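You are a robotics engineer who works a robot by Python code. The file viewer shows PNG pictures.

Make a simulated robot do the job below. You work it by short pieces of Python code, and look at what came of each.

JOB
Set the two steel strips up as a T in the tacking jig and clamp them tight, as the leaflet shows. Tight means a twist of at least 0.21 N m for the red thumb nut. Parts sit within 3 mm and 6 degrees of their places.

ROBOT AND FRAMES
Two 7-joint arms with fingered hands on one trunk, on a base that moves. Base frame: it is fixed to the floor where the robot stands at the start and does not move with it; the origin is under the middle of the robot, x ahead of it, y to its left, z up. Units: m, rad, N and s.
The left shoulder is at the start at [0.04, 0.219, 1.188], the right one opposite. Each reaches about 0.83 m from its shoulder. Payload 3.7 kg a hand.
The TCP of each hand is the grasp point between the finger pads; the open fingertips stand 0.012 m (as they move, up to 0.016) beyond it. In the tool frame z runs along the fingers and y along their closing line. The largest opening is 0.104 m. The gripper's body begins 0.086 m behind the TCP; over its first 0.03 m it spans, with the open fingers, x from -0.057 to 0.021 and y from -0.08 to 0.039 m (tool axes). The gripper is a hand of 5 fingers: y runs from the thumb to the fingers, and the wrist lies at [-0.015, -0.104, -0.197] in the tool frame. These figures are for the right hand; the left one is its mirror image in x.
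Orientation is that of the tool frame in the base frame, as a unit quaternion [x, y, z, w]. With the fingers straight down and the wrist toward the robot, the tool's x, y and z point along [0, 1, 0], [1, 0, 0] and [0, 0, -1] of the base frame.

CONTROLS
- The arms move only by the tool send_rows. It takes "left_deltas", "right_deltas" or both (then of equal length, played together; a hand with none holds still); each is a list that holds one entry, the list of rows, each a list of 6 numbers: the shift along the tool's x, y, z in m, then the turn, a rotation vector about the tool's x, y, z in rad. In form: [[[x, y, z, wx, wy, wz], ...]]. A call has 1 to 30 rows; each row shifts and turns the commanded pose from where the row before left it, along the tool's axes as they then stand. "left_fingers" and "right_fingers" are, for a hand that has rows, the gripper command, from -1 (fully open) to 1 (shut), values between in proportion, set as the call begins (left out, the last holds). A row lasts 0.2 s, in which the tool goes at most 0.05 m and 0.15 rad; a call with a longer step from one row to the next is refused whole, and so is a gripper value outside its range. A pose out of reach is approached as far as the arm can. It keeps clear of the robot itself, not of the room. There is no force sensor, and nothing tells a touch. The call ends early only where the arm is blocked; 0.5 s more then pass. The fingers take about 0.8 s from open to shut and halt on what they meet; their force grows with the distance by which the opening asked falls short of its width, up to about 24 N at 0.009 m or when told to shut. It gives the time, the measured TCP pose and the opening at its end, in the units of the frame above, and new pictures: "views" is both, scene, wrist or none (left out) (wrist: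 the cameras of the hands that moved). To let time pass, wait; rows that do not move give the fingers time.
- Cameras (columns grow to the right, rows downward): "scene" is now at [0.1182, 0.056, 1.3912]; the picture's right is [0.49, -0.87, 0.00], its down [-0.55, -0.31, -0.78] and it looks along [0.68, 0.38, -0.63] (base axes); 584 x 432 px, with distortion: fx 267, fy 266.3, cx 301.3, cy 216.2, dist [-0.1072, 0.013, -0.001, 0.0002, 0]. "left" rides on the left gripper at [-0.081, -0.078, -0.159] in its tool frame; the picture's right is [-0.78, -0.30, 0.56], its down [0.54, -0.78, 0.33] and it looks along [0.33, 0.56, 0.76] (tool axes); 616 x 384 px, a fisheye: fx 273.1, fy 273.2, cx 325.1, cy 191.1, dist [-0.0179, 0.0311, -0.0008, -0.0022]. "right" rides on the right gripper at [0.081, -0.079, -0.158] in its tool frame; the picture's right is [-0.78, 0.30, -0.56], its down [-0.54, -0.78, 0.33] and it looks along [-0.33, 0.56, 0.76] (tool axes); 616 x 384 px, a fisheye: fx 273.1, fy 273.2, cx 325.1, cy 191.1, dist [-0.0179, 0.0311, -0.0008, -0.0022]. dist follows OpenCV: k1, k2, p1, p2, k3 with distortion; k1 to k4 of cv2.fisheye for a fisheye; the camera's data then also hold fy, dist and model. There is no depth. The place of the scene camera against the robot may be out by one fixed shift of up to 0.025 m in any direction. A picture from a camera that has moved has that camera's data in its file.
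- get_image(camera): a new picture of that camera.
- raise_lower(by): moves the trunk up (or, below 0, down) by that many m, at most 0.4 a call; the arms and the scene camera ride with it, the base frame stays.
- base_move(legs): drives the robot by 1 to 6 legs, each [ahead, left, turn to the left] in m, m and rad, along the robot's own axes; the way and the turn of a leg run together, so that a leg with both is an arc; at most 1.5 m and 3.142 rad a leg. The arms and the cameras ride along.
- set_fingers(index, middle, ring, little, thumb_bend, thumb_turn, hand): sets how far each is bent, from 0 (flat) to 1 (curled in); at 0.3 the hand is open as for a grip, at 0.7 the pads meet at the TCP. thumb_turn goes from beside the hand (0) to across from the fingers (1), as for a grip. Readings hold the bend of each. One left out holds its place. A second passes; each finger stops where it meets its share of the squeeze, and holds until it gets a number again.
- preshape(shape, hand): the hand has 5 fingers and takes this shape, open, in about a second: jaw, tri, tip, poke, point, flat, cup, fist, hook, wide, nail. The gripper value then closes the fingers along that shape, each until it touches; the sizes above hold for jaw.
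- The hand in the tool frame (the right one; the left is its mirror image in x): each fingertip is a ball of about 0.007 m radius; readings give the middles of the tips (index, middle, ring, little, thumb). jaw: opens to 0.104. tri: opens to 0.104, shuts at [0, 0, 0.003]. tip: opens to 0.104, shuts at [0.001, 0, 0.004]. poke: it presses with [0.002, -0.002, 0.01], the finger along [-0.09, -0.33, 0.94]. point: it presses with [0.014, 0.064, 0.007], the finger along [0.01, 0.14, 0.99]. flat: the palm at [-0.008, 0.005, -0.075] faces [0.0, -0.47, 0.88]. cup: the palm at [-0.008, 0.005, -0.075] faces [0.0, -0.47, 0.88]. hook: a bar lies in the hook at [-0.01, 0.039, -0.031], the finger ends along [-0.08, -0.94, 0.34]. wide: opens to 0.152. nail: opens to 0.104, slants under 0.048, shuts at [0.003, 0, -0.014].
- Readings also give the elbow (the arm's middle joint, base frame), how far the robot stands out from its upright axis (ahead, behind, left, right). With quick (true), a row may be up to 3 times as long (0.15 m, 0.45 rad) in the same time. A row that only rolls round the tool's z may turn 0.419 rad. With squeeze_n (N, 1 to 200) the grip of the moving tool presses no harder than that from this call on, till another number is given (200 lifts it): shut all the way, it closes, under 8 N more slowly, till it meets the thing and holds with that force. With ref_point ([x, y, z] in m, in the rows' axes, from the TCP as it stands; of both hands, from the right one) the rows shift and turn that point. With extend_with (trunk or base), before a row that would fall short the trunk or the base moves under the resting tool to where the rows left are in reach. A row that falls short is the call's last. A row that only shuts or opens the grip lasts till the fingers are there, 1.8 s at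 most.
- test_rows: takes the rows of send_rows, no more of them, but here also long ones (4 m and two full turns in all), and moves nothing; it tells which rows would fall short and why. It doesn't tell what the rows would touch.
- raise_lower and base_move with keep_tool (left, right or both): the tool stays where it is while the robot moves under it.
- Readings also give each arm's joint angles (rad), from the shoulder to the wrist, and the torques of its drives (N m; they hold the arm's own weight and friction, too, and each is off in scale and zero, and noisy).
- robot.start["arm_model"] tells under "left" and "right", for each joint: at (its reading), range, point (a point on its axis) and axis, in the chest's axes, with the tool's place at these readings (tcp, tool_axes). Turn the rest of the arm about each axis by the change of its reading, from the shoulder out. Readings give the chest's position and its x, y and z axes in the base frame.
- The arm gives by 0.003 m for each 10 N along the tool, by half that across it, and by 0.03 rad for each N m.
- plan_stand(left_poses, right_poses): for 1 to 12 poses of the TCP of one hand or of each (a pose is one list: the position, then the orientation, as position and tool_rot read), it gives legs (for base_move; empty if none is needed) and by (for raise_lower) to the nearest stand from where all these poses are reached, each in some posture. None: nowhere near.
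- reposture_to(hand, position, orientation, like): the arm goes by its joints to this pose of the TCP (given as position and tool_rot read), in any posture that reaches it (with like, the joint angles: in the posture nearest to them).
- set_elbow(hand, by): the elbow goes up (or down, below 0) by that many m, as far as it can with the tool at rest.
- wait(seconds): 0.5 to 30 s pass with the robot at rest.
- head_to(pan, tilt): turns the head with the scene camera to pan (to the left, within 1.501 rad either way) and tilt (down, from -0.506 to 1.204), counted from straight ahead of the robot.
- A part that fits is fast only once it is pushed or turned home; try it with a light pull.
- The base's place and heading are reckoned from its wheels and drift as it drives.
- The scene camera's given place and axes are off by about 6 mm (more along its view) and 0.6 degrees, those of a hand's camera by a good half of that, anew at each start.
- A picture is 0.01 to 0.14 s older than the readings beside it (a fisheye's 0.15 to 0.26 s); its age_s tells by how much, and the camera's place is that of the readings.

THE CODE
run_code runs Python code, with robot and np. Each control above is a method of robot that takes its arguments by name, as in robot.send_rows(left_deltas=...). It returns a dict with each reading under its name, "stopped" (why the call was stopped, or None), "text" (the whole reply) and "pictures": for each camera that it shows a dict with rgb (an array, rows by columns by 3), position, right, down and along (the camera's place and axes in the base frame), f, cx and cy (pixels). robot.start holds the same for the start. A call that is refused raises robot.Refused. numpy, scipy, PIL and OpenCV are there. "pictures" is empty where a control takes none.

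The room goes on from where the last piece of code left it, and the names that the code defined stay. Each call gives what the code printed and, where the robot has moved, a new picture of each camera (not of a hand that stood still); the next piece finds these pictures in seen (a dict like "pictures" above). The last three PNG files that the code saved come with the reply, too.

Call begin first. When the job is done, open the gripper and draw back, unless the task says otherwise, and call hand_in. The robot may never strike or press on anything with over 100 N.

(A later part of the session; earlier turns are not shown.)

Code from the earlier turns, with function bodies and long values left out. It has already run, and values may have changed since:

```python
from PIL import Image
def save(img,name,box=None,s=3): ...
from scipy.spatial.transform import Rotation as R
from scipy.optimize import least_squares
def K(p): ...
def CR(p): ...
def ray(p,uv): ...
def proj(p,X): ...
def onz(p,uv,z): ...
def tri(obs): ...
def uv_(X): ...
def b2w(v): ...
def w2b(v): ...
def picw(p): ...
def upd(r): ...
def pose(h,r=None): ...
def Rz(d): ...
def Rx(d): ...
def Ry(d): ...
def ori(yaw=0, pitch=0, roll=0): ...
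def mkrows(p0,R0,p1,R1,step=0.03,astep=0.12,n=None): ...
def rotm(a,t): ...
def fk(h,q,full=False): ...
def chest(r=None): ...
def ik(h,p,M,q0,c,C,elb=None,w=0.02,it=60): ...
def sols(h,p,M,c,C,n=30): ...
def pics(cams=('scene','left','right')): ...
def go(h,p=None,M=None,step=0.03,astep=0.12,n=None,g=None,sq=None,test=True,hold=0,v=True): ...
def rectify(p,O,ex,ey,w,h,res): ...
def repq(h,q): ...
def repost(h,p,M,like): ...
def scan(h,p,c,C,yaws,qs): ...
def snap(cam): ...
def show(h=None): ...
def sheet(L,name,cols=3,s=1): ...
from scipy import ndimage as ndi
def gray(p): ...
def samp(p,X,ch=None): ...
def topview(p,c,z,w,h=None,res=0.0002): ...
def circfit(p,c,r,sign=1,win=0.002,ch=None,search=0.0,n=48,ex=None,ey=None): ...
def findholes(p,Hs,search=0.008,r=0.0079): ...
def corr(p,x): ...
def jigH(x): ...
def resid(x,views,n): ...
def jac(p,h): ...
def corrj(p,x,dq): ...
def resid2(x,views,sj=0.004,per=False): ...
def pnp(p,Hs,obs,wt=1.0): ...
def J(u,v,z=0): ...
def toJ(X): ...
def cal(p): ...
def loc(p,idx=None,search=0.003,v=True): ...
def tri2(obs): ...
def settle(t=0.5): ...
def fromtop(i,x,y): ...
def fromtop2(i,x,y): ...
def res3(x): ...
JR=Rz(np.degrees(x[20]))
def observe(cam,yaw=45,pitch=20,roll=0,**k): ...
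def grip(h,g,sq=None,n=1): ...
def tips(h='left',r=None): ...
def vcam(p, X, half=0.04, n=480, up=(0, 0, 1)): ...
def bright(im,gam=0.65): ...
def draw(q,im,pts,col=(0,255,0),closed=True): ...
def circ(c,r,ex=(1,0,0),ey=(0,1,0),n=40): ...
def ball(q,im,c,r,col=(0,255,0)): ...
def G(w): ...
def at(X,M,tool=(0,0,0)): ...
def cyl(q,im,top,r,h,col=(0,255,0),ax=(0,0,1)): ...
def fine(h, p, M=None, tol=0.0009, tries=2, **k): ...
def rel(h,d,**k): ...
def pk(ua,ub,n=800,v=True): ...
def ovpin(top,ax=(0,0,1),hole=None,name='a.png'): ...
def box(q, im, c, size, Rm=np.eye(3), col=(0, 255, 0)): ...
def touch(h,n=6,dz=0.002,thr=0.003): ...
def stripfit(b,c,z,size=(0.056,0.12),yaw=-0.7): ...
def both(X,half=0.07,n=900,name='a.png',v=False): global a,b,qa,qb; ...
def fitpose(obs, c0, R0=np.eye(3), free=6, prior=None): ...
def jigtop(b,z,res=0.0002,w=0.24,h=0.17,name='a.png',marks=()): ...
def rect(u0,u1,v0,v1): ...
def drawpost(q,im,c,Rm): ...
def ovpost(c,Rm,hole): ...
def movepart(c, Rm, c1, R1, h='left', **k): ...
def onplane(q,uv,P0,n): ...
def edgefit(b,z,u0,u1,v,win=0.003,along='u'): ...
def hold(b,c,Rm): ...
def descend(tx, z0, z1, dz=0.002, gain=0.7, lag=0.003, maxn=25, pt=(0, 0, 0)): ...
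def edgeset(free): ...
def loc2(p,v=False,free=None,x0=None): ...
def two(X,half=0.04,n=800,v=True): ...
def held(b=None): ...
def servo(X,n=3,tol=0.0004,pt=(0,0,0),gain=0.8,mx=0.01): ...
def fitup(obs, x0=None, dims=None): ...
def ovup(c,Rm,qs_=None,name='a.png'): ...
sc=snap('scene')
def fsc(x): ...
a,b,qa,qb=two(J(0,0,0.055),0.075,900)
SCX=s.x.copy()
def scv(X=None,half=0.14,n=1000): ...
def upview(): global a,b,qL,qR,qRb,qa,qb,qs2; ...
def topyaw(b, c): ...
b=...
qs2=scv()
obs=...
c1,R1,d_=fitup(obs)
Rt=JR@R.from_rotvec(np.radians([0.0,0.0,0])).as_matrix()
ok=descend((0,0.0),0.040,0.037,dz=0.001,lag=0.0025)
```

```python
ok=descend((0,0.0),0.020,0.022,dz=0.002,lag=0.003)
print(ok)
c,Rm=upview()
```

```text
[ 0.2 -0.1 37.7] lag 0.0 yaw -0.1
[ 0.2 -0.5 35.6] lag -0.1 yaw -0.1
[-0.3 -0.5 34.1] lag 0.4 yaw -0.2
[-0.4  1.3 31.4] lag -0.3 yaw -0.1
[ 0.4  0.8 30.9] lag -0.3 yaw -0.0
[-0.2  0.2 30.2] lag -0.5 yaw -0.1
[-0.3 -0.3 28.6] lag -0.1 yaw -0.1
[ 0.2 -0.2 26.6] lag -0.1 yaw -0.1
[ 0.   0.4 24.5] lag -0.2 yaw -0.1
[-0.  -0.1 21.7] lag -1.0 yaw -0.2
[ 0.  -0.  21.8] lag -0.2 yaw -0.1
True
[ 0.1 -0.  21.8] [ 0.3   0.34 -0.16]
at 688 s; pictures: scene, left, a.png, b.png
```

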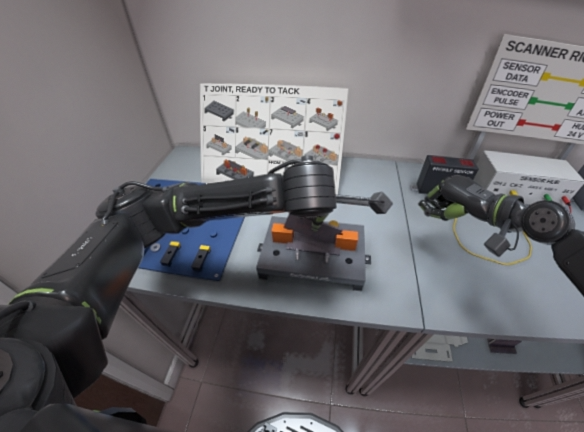

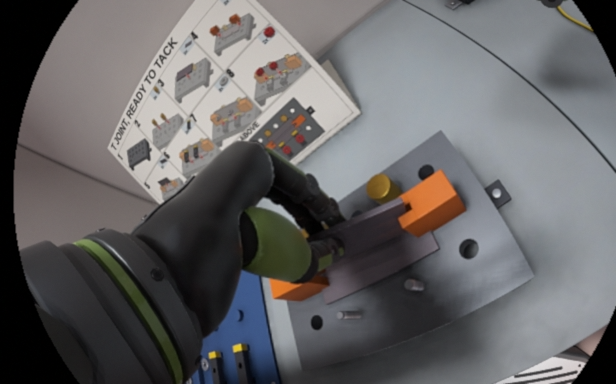

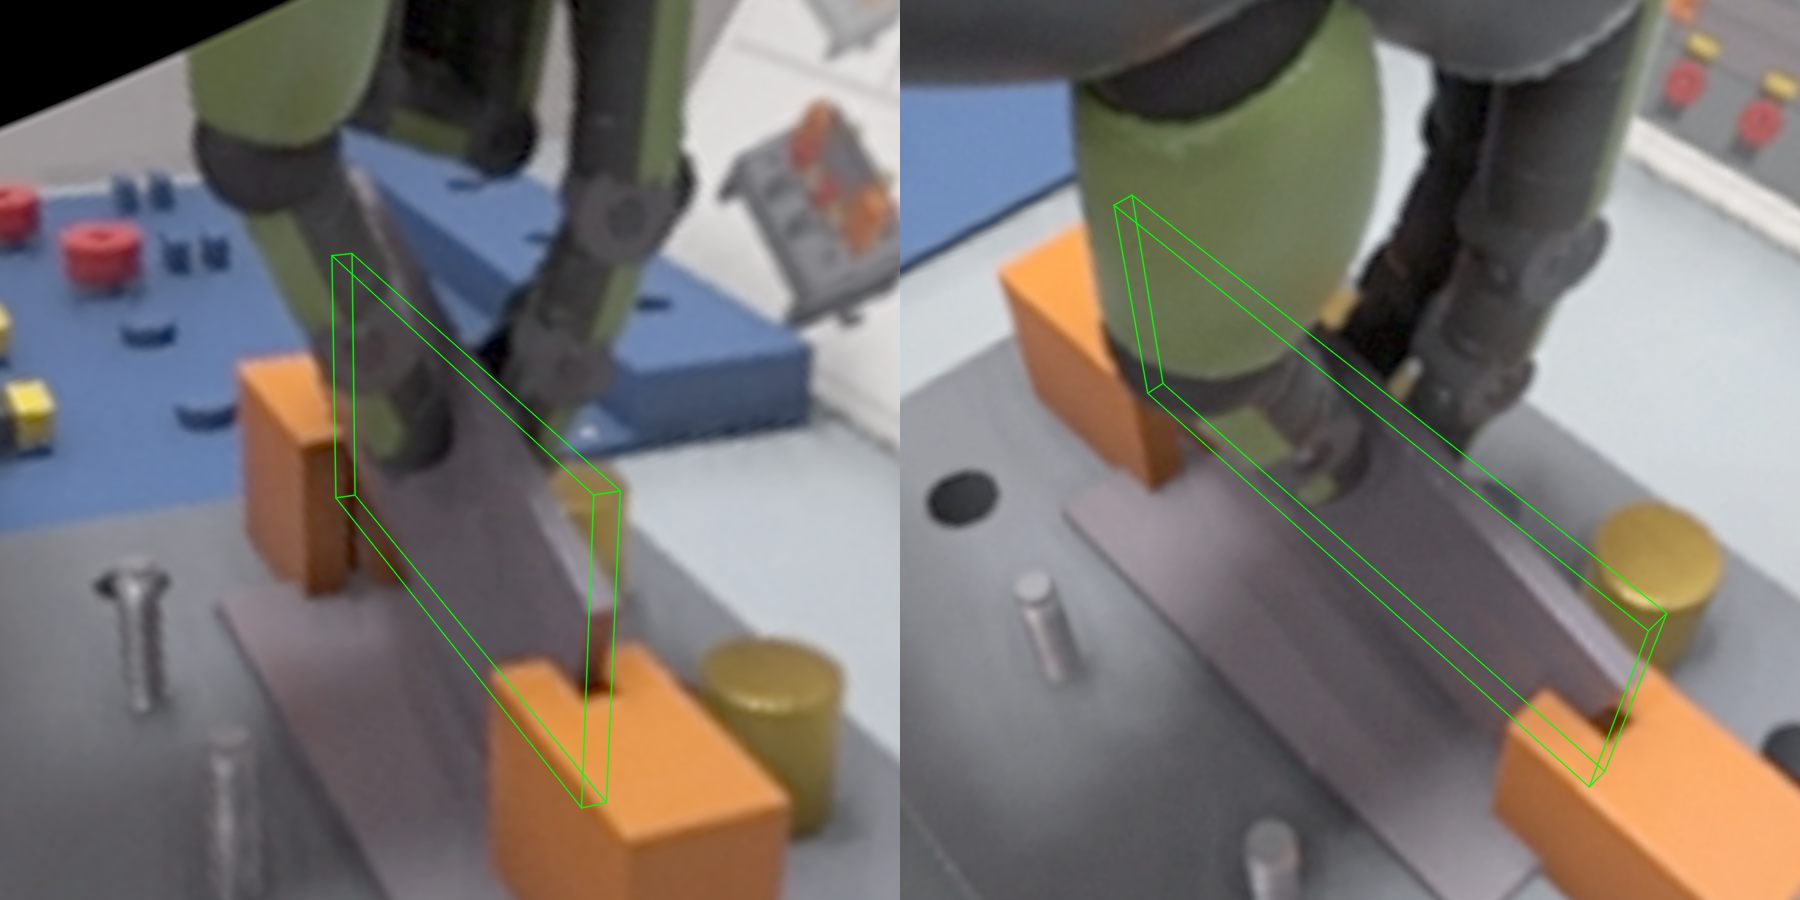

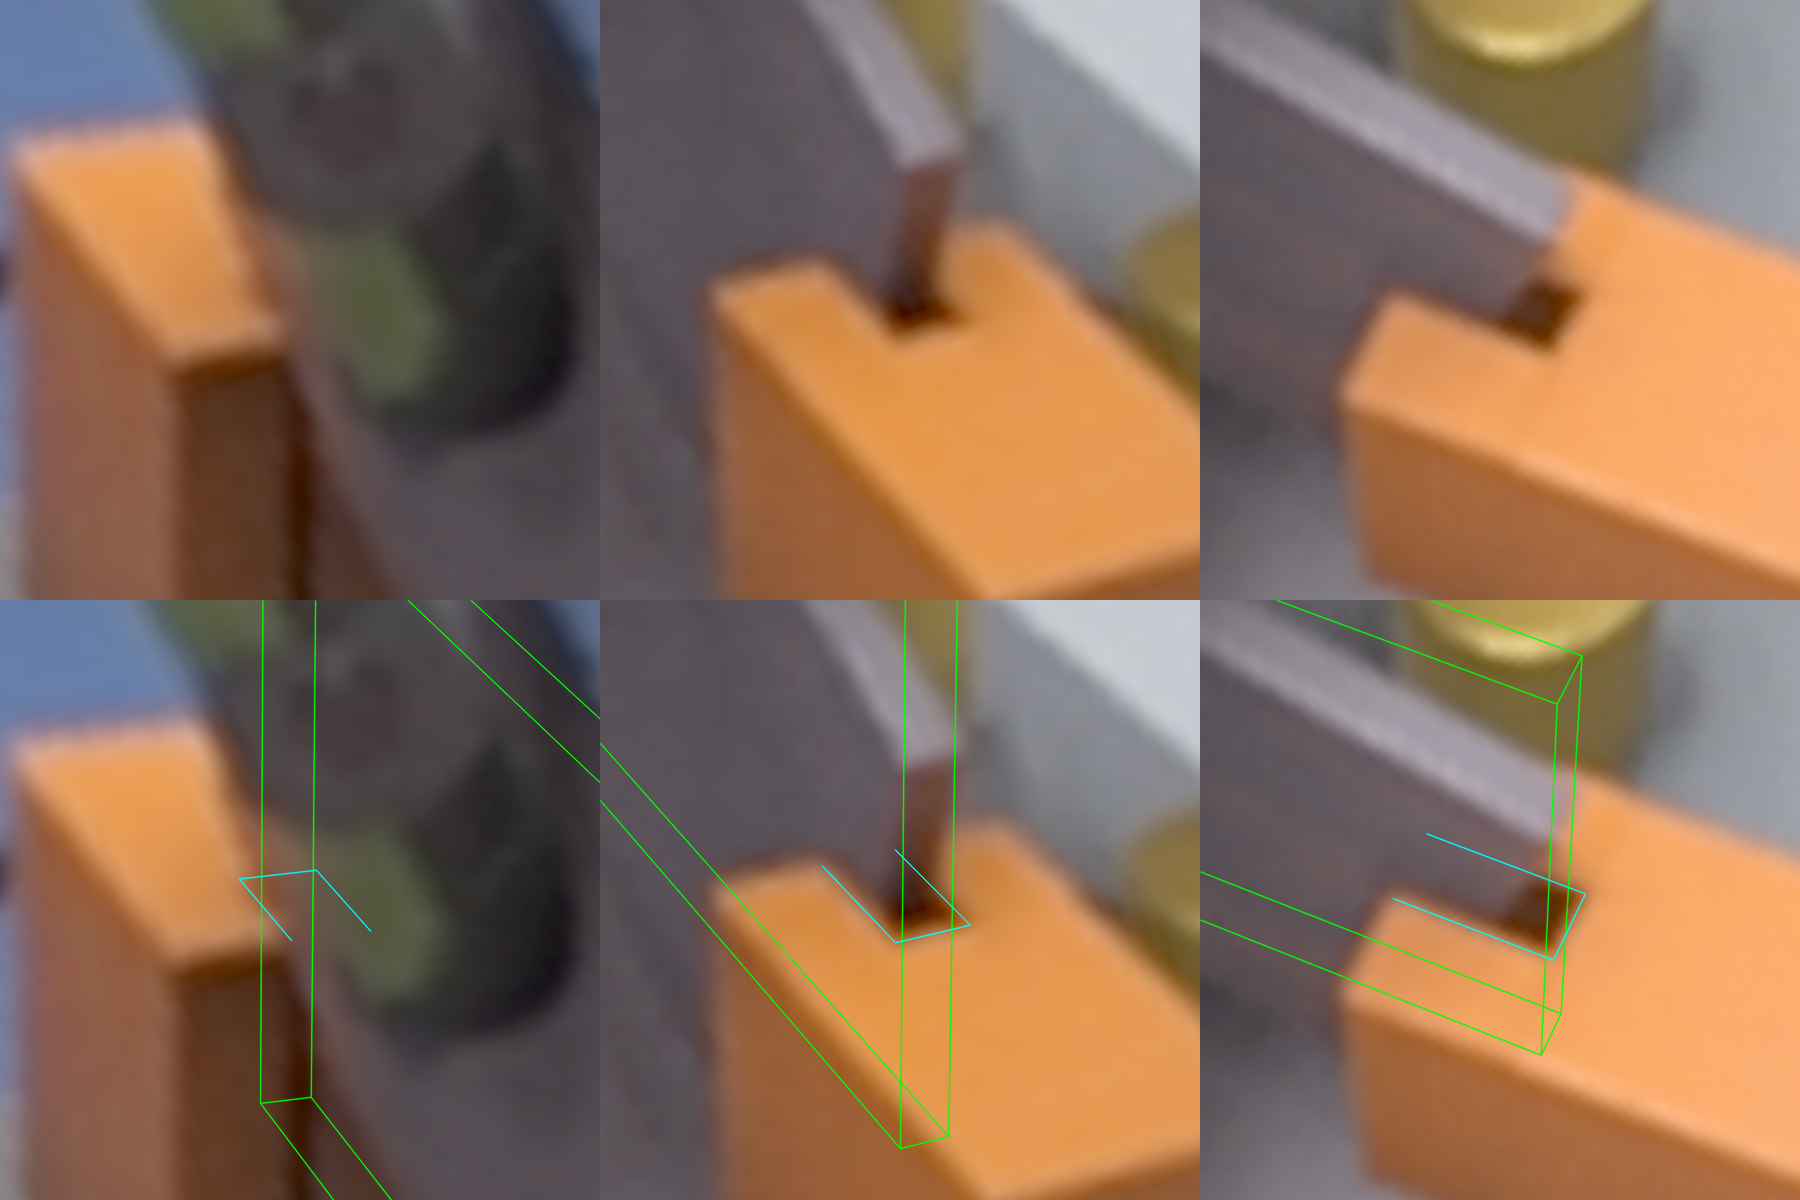

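```python
rel('left',[0,0,0.012],step=0.003,v=False);rel('left',[0,0,0.033],step=0.006);settle()
a,b,qa,qb=two(J(0,0,0.075),0.085,900)
sheet([bright(qa['rgb']),bright(qb['rgb'])],'a.png',2)
qs2=scv();Image.fromarray(bright(qs2['rgb'])).save('c.png')
```

```text
l p [ 0.7007 -0.1973  1.0122] err [ 3.7  2.2 -0.2] [ 0.1  0.3 -0.4] w 0.0002 q [ 1.26  0.66 -1.14  2.06  0.7  -1.89  1.36] elb [0.58 0.09 1.11]
right inliers 90 of 148 [ 6.   2.3  1.5 -1.4  2.2  1.5]
left inliers 78 of 145 [-0.3 -0.7 -1.   0.2 -0.6 -1.7]
at 691 s; pictures: scene, left, a.png, c.png
```

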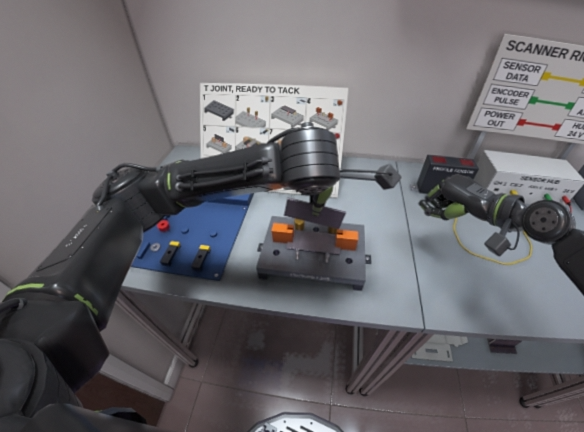

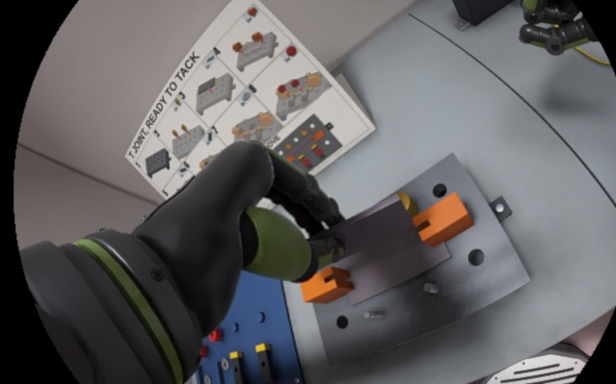

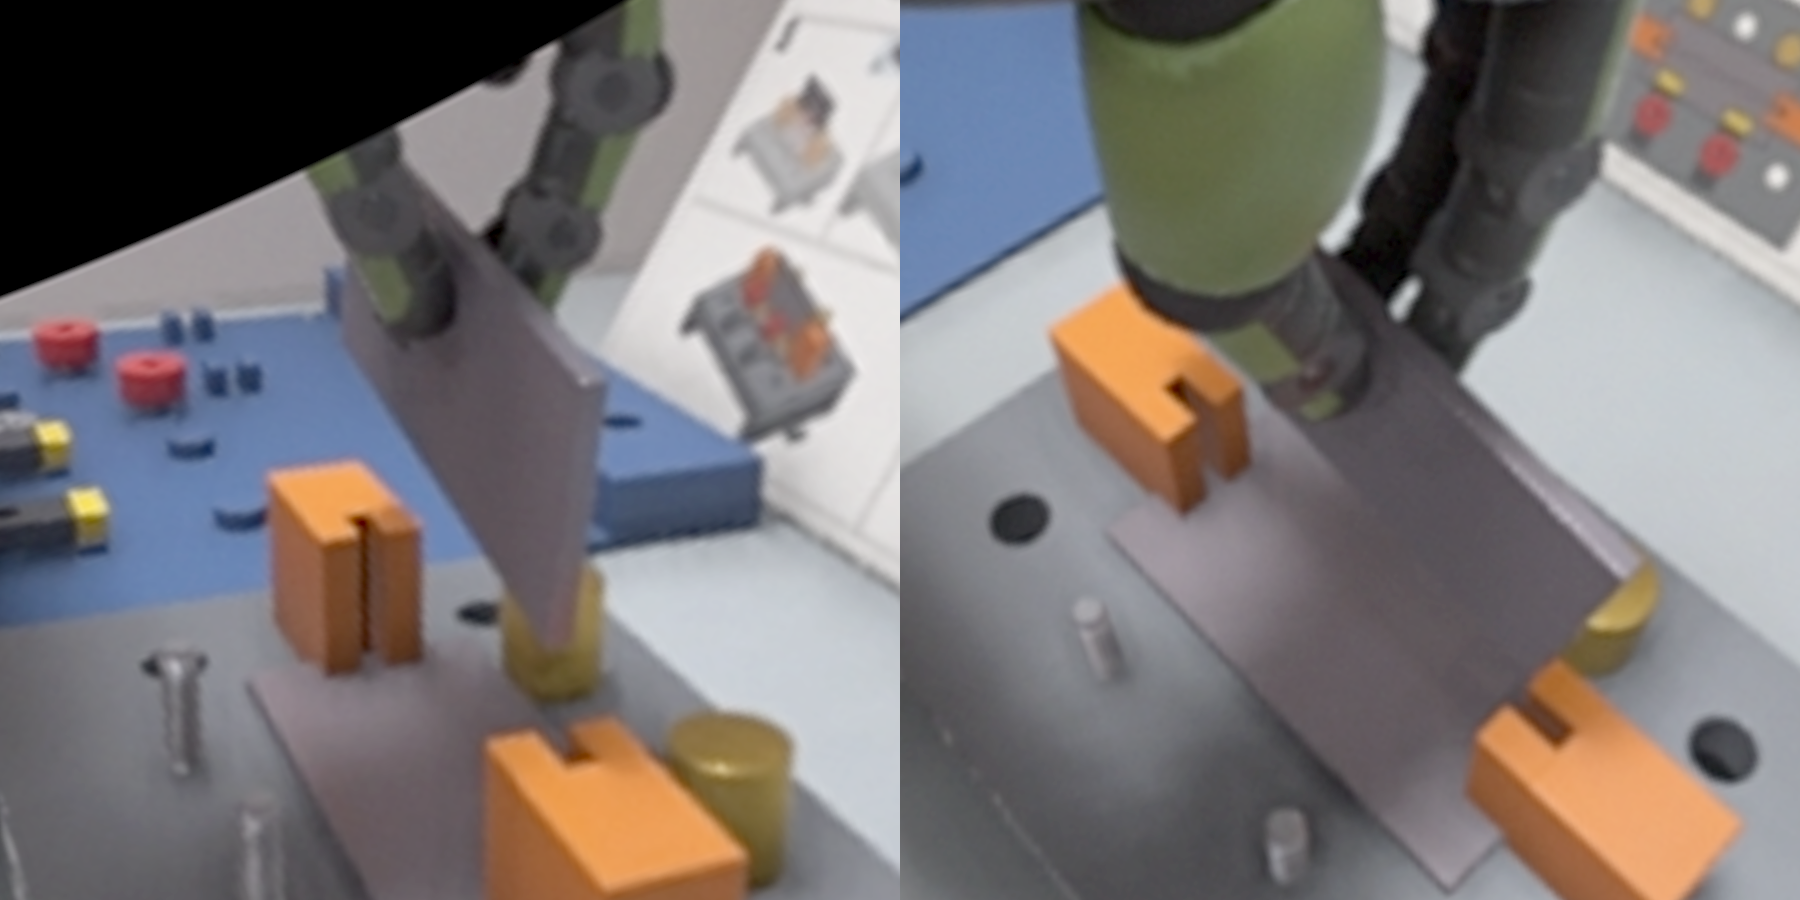

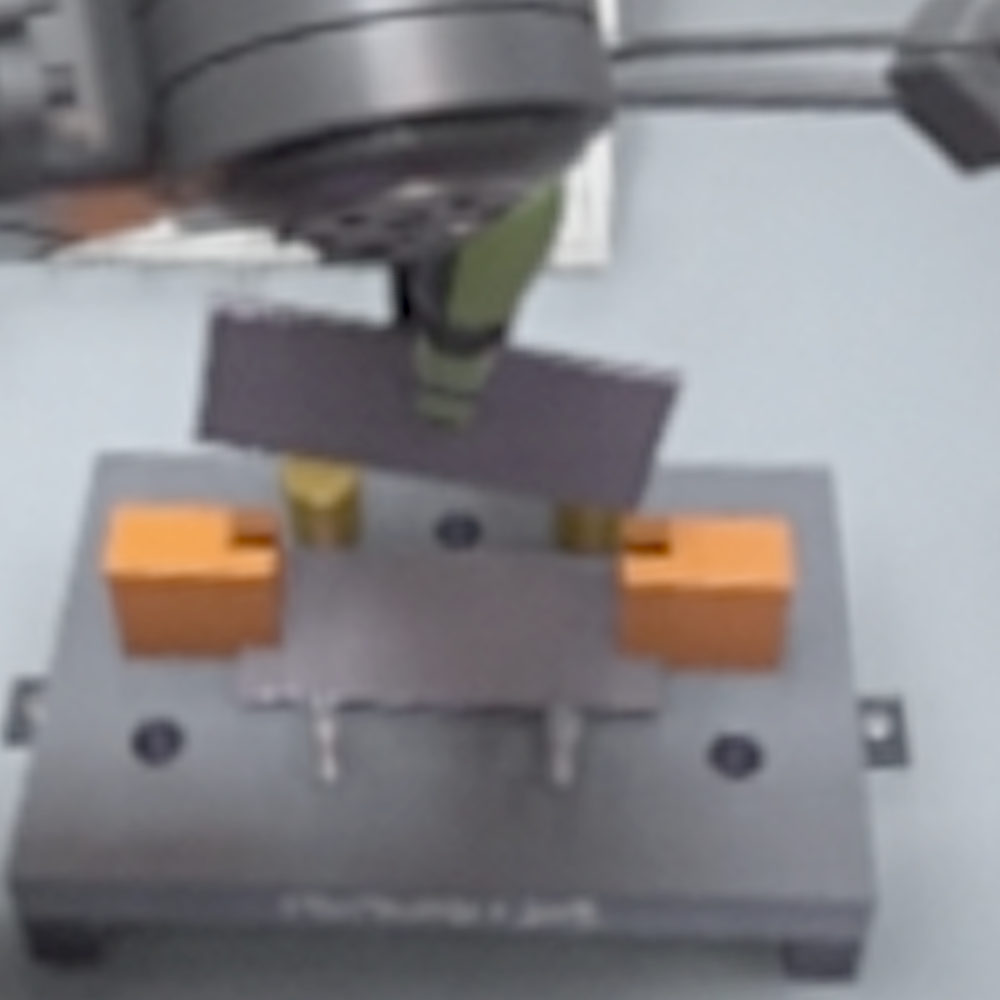

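```python
obs=[(qa,(584,388),(-1,-1,1)),(qa,(606,382),(1,-1,1)),(qa,(546,652),(-1,-1,0)),(qa,(569,646),(1,-1,0)),(qa,(342,343),(-1,1,0)),
(qb,(724,584),(-1,-1,1)),(qb,(743,563),(1,-1,1)),(qs2,(210,311),(-1,1,1)),(qs2,(683,379),(-1,-1,1)),(qs2,(194,437),(-1,1,0))]
c1,R1,d_=fitup(obs)
UD=np.array([0.004,0.1195,0.05])
hold(b,c1,R1)
Rt=JR@R.from_rotvec(np.radians([-3.0,0.0,0])).as_matrix()
ok=movepart(c1,R1,J(0,-0.002,0.056),Rt,step=0.003,astep=0.03);settle()
if ok:
    servo((0,-0.002,0.050),n=2)
    c,Rm=upview();qs2=scv();ovup(c,Rm,[qs2],'c.png')
```

```text
pos [ 0.8  7.8 67.9] rot [10.59  1.23 -0.88] dims [  4.1 119.8  48.8] res [-0.7 -2.3  1.7  1.6  1.3 -2.5  0.9  0.3  1.1 -1.   0.3 -2.4 -1.1  2.4 -0.1 -4.3  0.4  6.   0.2  6.4  0.1  0.8  0.4]
l p [ 0.6987 -0.1985  1.0003] err [ 3.3  1.5 -1. ] [-0.2  0.2 -0.2] w 0.0001 q [ 1.12  0.78 -1.04  2.15  0.67 -1.69  1.48] elb [0.55 0.13 1.09]
servo [-0.2 -2.  51.2]
[-0.2 -2.  51.1] [-3.01 -0.16  0.19]
at 695 s; pictures: scene, left, a.png, b.png, c.png
```

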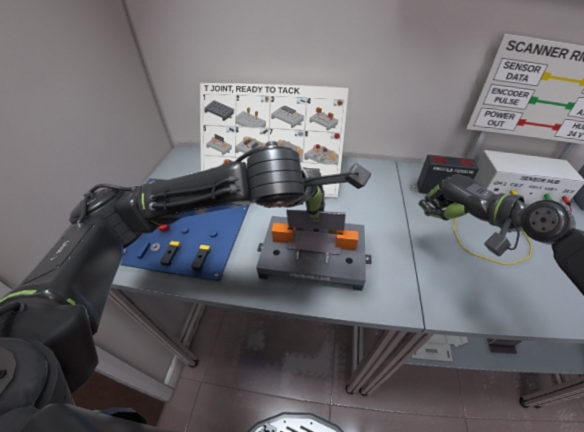

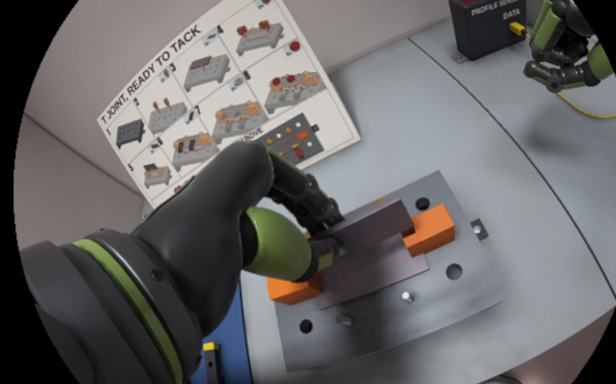

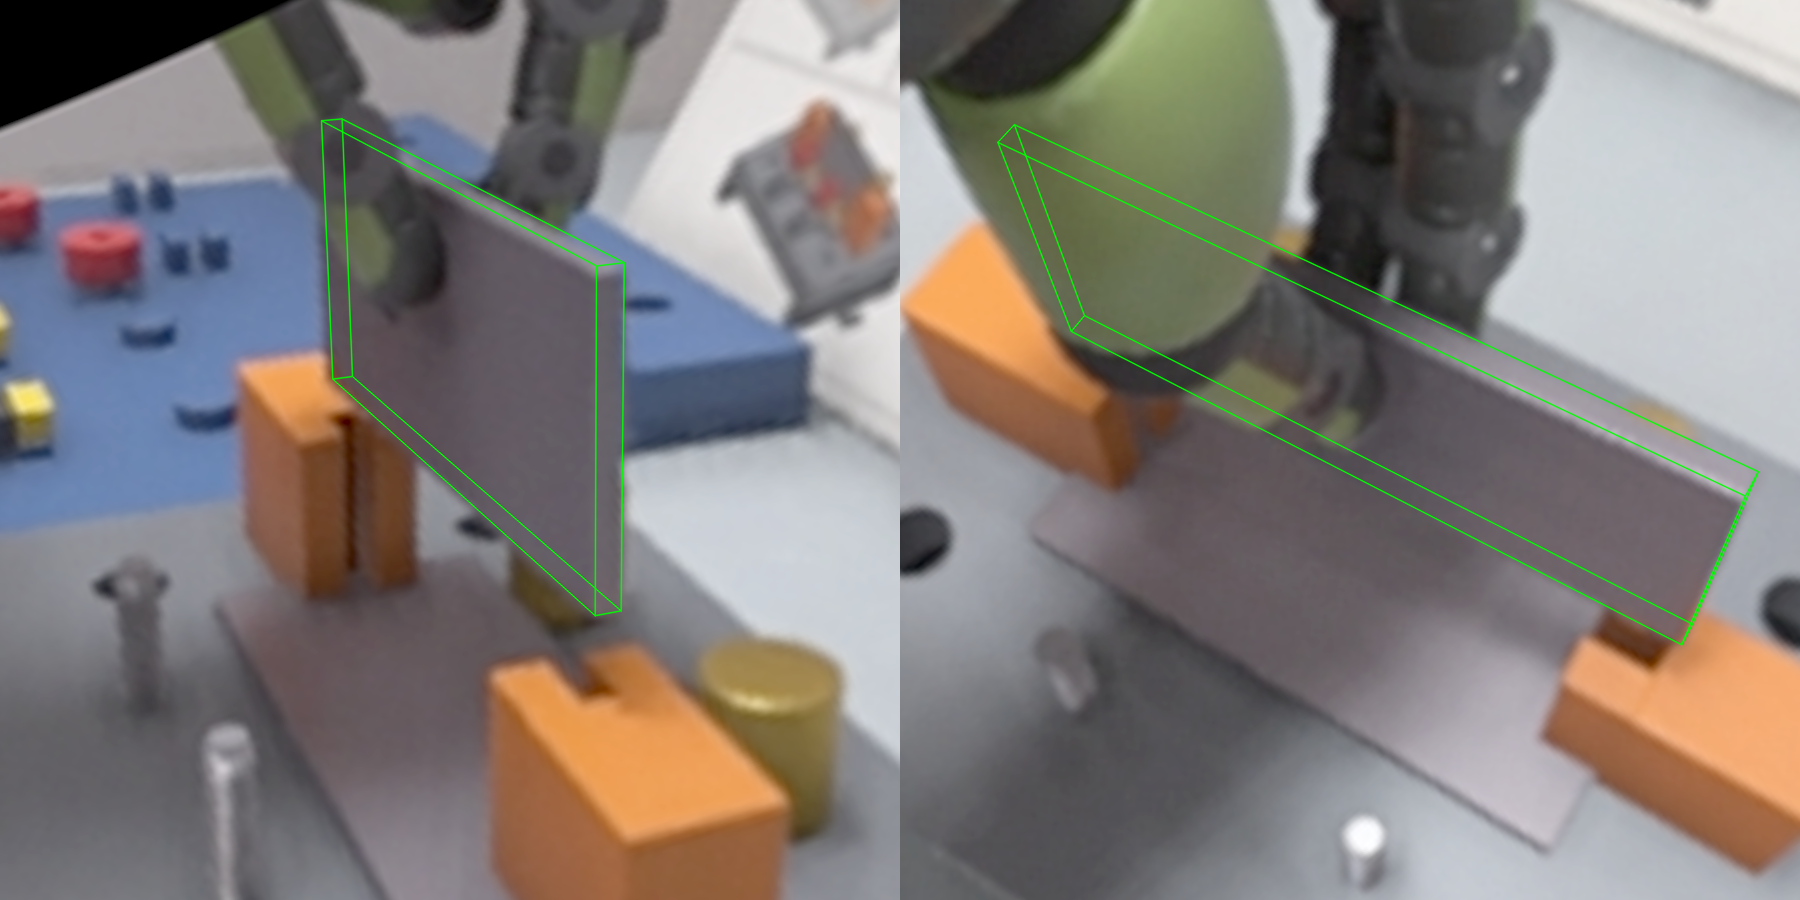

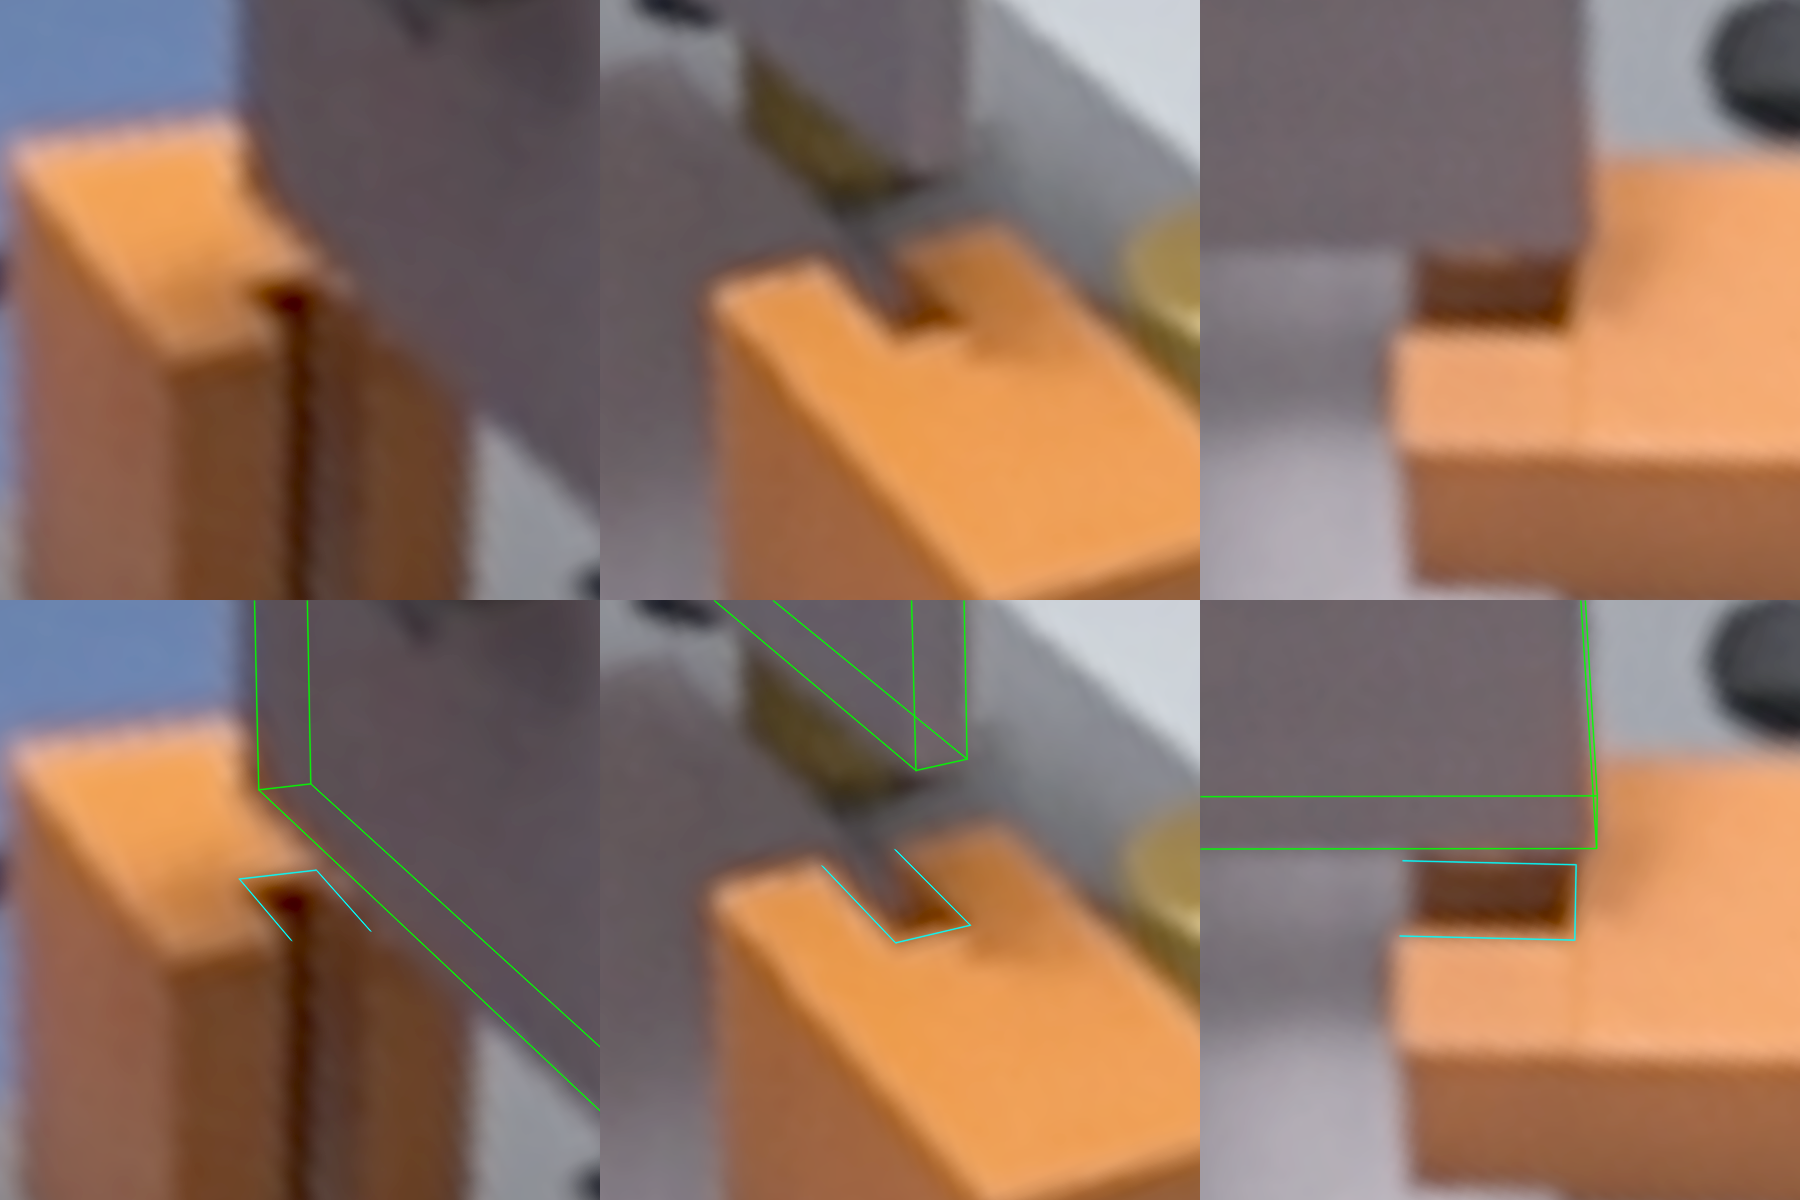

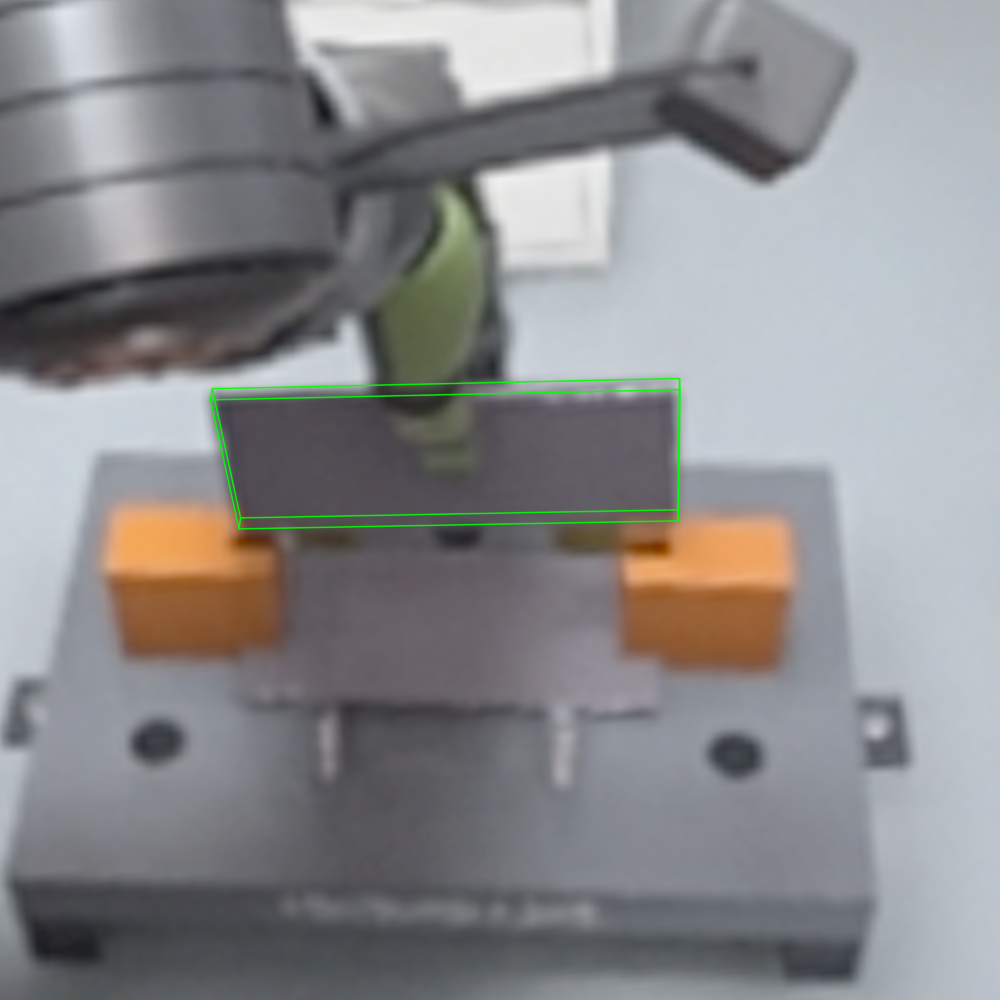

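```python
c1=J(*(toJ(c)+[-0.0003,0.0005,-0.0004]));R1=JR@R.from_rotvec(np.radians([-2.6,-0.1,0.4])).as_matrix()
hold(b,c1,R1)
Rt=JR@R.from_rotvec(np.radians([-3.5,0.0,0])).as_matrix()
movepart(c1,R1,J(0,-0.003,0.048),Rt,step=0.003,astep=0.01);settle()
servo((0,-0.003,0.0455),n=3)
c,Rm=upview()
```

```text
l p [ 0.6985 -0.1997  0.9943] err [3.1 0.5 0.4] [ 0.2  0.3 -0.3] w 0.0001 q [ 1.1   0.79 -1.04  2.16  0.66 -1.66  1.48] elb [0.55 0.13 1.09]
servo [ 0.3 -3.2 45.8]
[ 0.2 -3.1 45.8] [-3.47  0.06 -0.06]
at 698 s; pictures: scene, left, a.png, b.png
```

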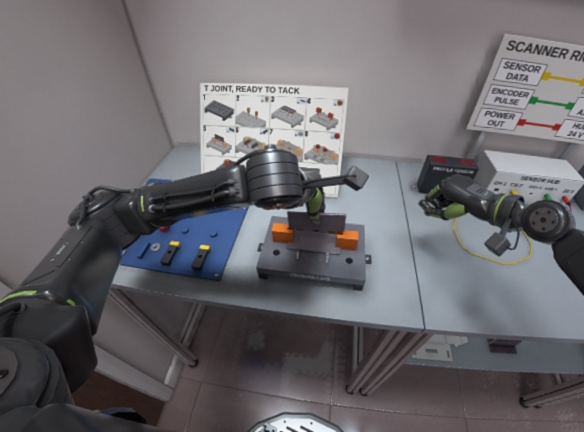

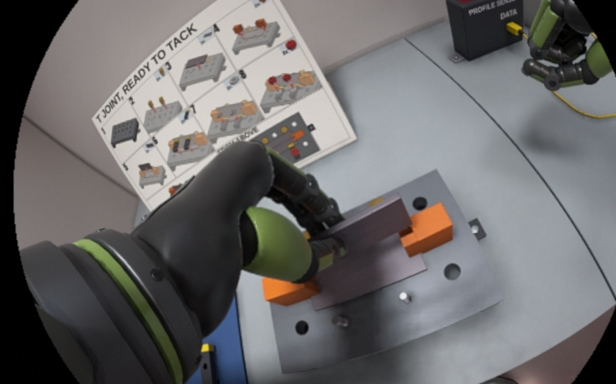

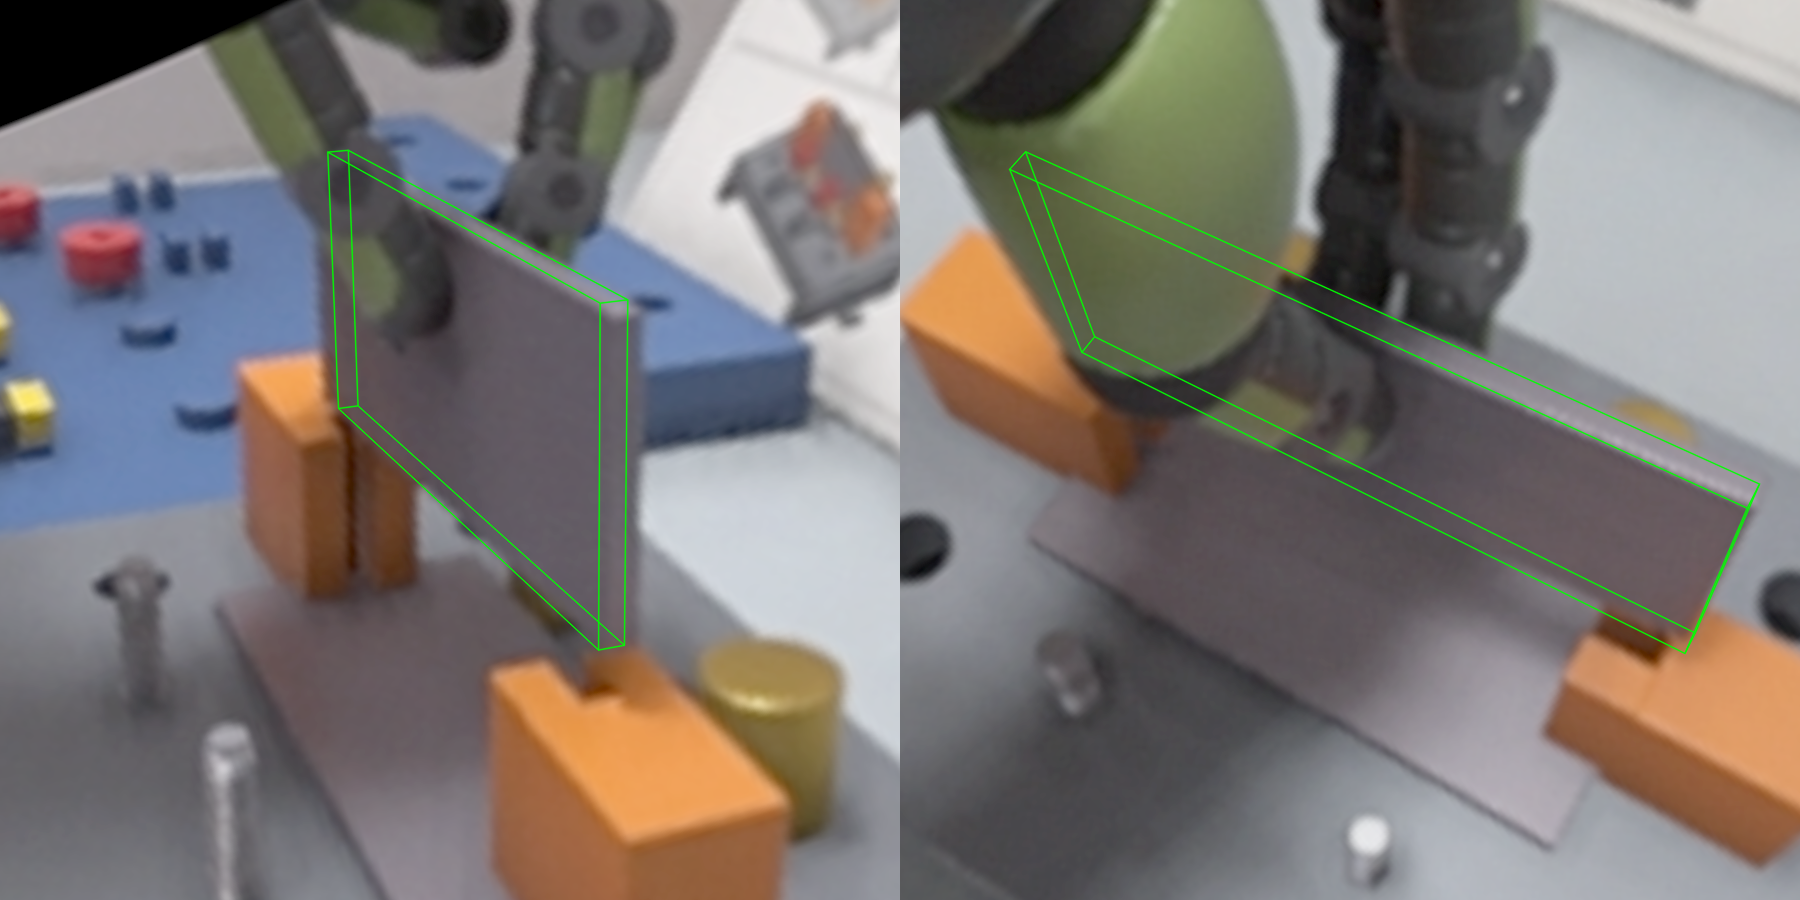

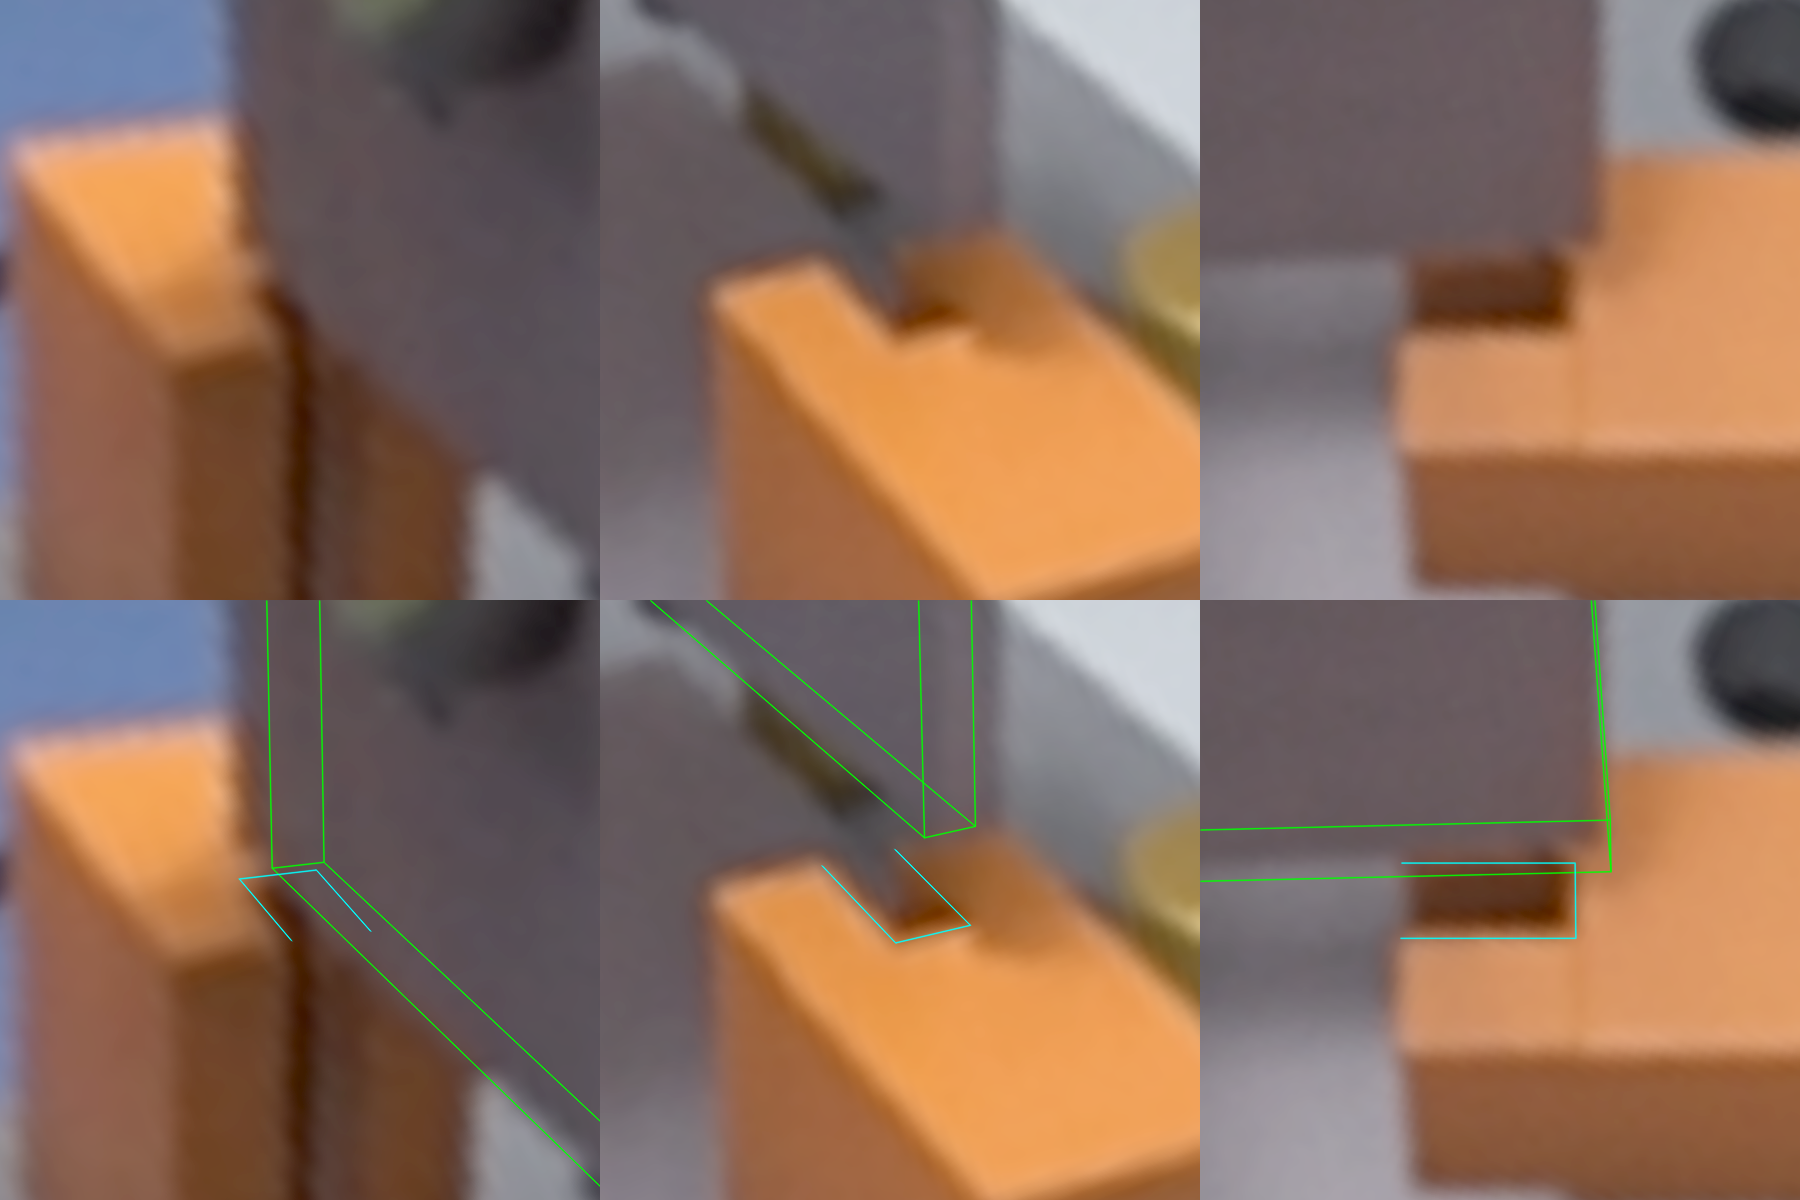

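```python
def segs_up():
    T,L,H=UD;t=T/2;l=L/2
    return [('a',(-t,l,0.006),(-t,l,0.022),10),('a',(t,-l,0.018),(t,-l,0.047),14),('a',(-t,0.03,0),(-t,-0.005,0),8),('a',(t,-0.036,H),(t,-0.056,H),6),
            ('b',(-t,-l,0.004),(-t,-l,0.044),14),('b',(-t,-0.028,H),(-t,-0.056,H),12),('b',(-t,-0.02,0),(-t,-0.057,0),10),
            ('s',(t,0.055,H),(t,0.03,H),4),('s',(t,-0.025,H),(t,-0.055,H),4)]
def track(c,Rm,cams,segs,wins=(0.004,0.002,0.0012),v=True,dbg=False):
    for win in wins:
        O=[]
        for k,(cn,p0,p1,n) in enumerate(segs):
            q=cams.get(cn)
            if q is None: continue
            P=np.linspace(p0,p1,n);Xw=c+P@Rm.T;d=Rm@(np.array(p1)-p0);d/=np.linalg.norm(d)
            rv=Xw-q['position'];N=np.cross(d,rv);N/=np.linalg.norm(N,axis=1)[:,None]
            ds=np.arange(-win,win+1e-9,0.0001);X=Xw[:,None]+N[:,None]*ds[None,:,None]
            Vs=[np.mean([samp(q,X+d*o,q['rgb'][...,ch].astype(np.float32)) for o in(-0.001,0,0.001)],0) for ch in range(3)]
            g=np.sqrt(sum(ndi.gaussian_filter1d(np.nan_to_num(V),3,axis=1,order=1,mode='nearest')**2 for V in Vs))
            kk=g.argmax(1);w=g.max(1)
            for i in range(n):
                if 1<kk[i]<len(ds)-2 and w[i]>0.6: O.append((P[i],X[i,kk[i]],N[i],min(w[i]/2,1)*(0.4 if cn=='s' else 1),k,cn))
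        P=np.array([o[0] for o in O]);Xo=np.array([o[1] for o in O]);N=np.array([o[2] for o in O]);w=np.array([o[3] for o in O])
        def f(x):
            Rn=R.from_rotvec(x[3:]).as_matrix()@Rm
            return np.r_[((c+x[:3]+P@Rn.T-Xo)*N).sum(1)*w*1000,x[:3]*100,x[3:]*5]
        s=least_squares(f,np.zeros(6),loss='cauchy',f_scale=max(0.25,win*200),x_scale=0.001)
        c=c+s.x[:3];Rm=R.from_rotvec(s.x[3:]).as_matrix()@Rm
    ks=np.array([o[4] for o in O]);res=s.fun[:len(O)]/w
    if dbg: print([(int(k),int((ks==k).sum()),round(float(np.median(res[ks==k])),2)) for k in np.unique(ks)])
    return c,Rm
def uptrack(view=False,dbg=False):
    global a,b,qa,qb,sc
    a=loc2(snap('right'));b=loc2(snap('left'));c,Rm=held(b)
    q0=vcam(snap('scene'),J(0,0,0.03),0.14,1000);sc=corr(q0,SCX)
    c,Rm=track(c,Rm,dict(a=a,b=b,s=sc),segs_up(),dbg=dbg);hold(b,c,Rm)
    Lc=toJ(c+Rm@[0,UD[1]/2,0]);Rc=toJ(c+Rm@[0,-UD[1]/2,0])
    print('L',np.round(Lc*1000,1),'R',np.round(Rc*1000,1),'rot',np.round(np.degrees(R.from_matrix(JR.T@Rm).as_rotvec()),2))
    return c,Rm,Lc,Rc
UD=np.array([0.004,0.120,0.05])
uptrack(dbg=True);uptrack(dbg=True)
c,Rm=upview()
```

```text
[(0, 10, 0.04), (1, 14, 0.1), (2, 8, 0.17), (3, 6, -0.28), (4, 14, -0.03), (5, 12, 0.1), (6, 9, -0.01), (7, 4, -0.43), (8, 4, -0.53)]
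L [-2.3 57.6 44.2] R [  3.  -62.2  47.6] rot [-1.6  -1.19  2.54]
[(0, 10, 0.03), (1, 14, 0.08), (2, 8, 0.13), (3, 6, -0.38), (4, 14, -0.03), (5, 12, 0.06), (6, 9, 0.03), (7, 4, -0.43), (8, 4, -0.59)]
L [-2.3 57.7 44.3] R [  3.  -62.2  47.5] rot [-1.51 -1.17  2.56]
[ 0.3 -2.3 45.9] [-1.51 -1.18  2.57]
at 698 s; pictures: a.png, b.png
```

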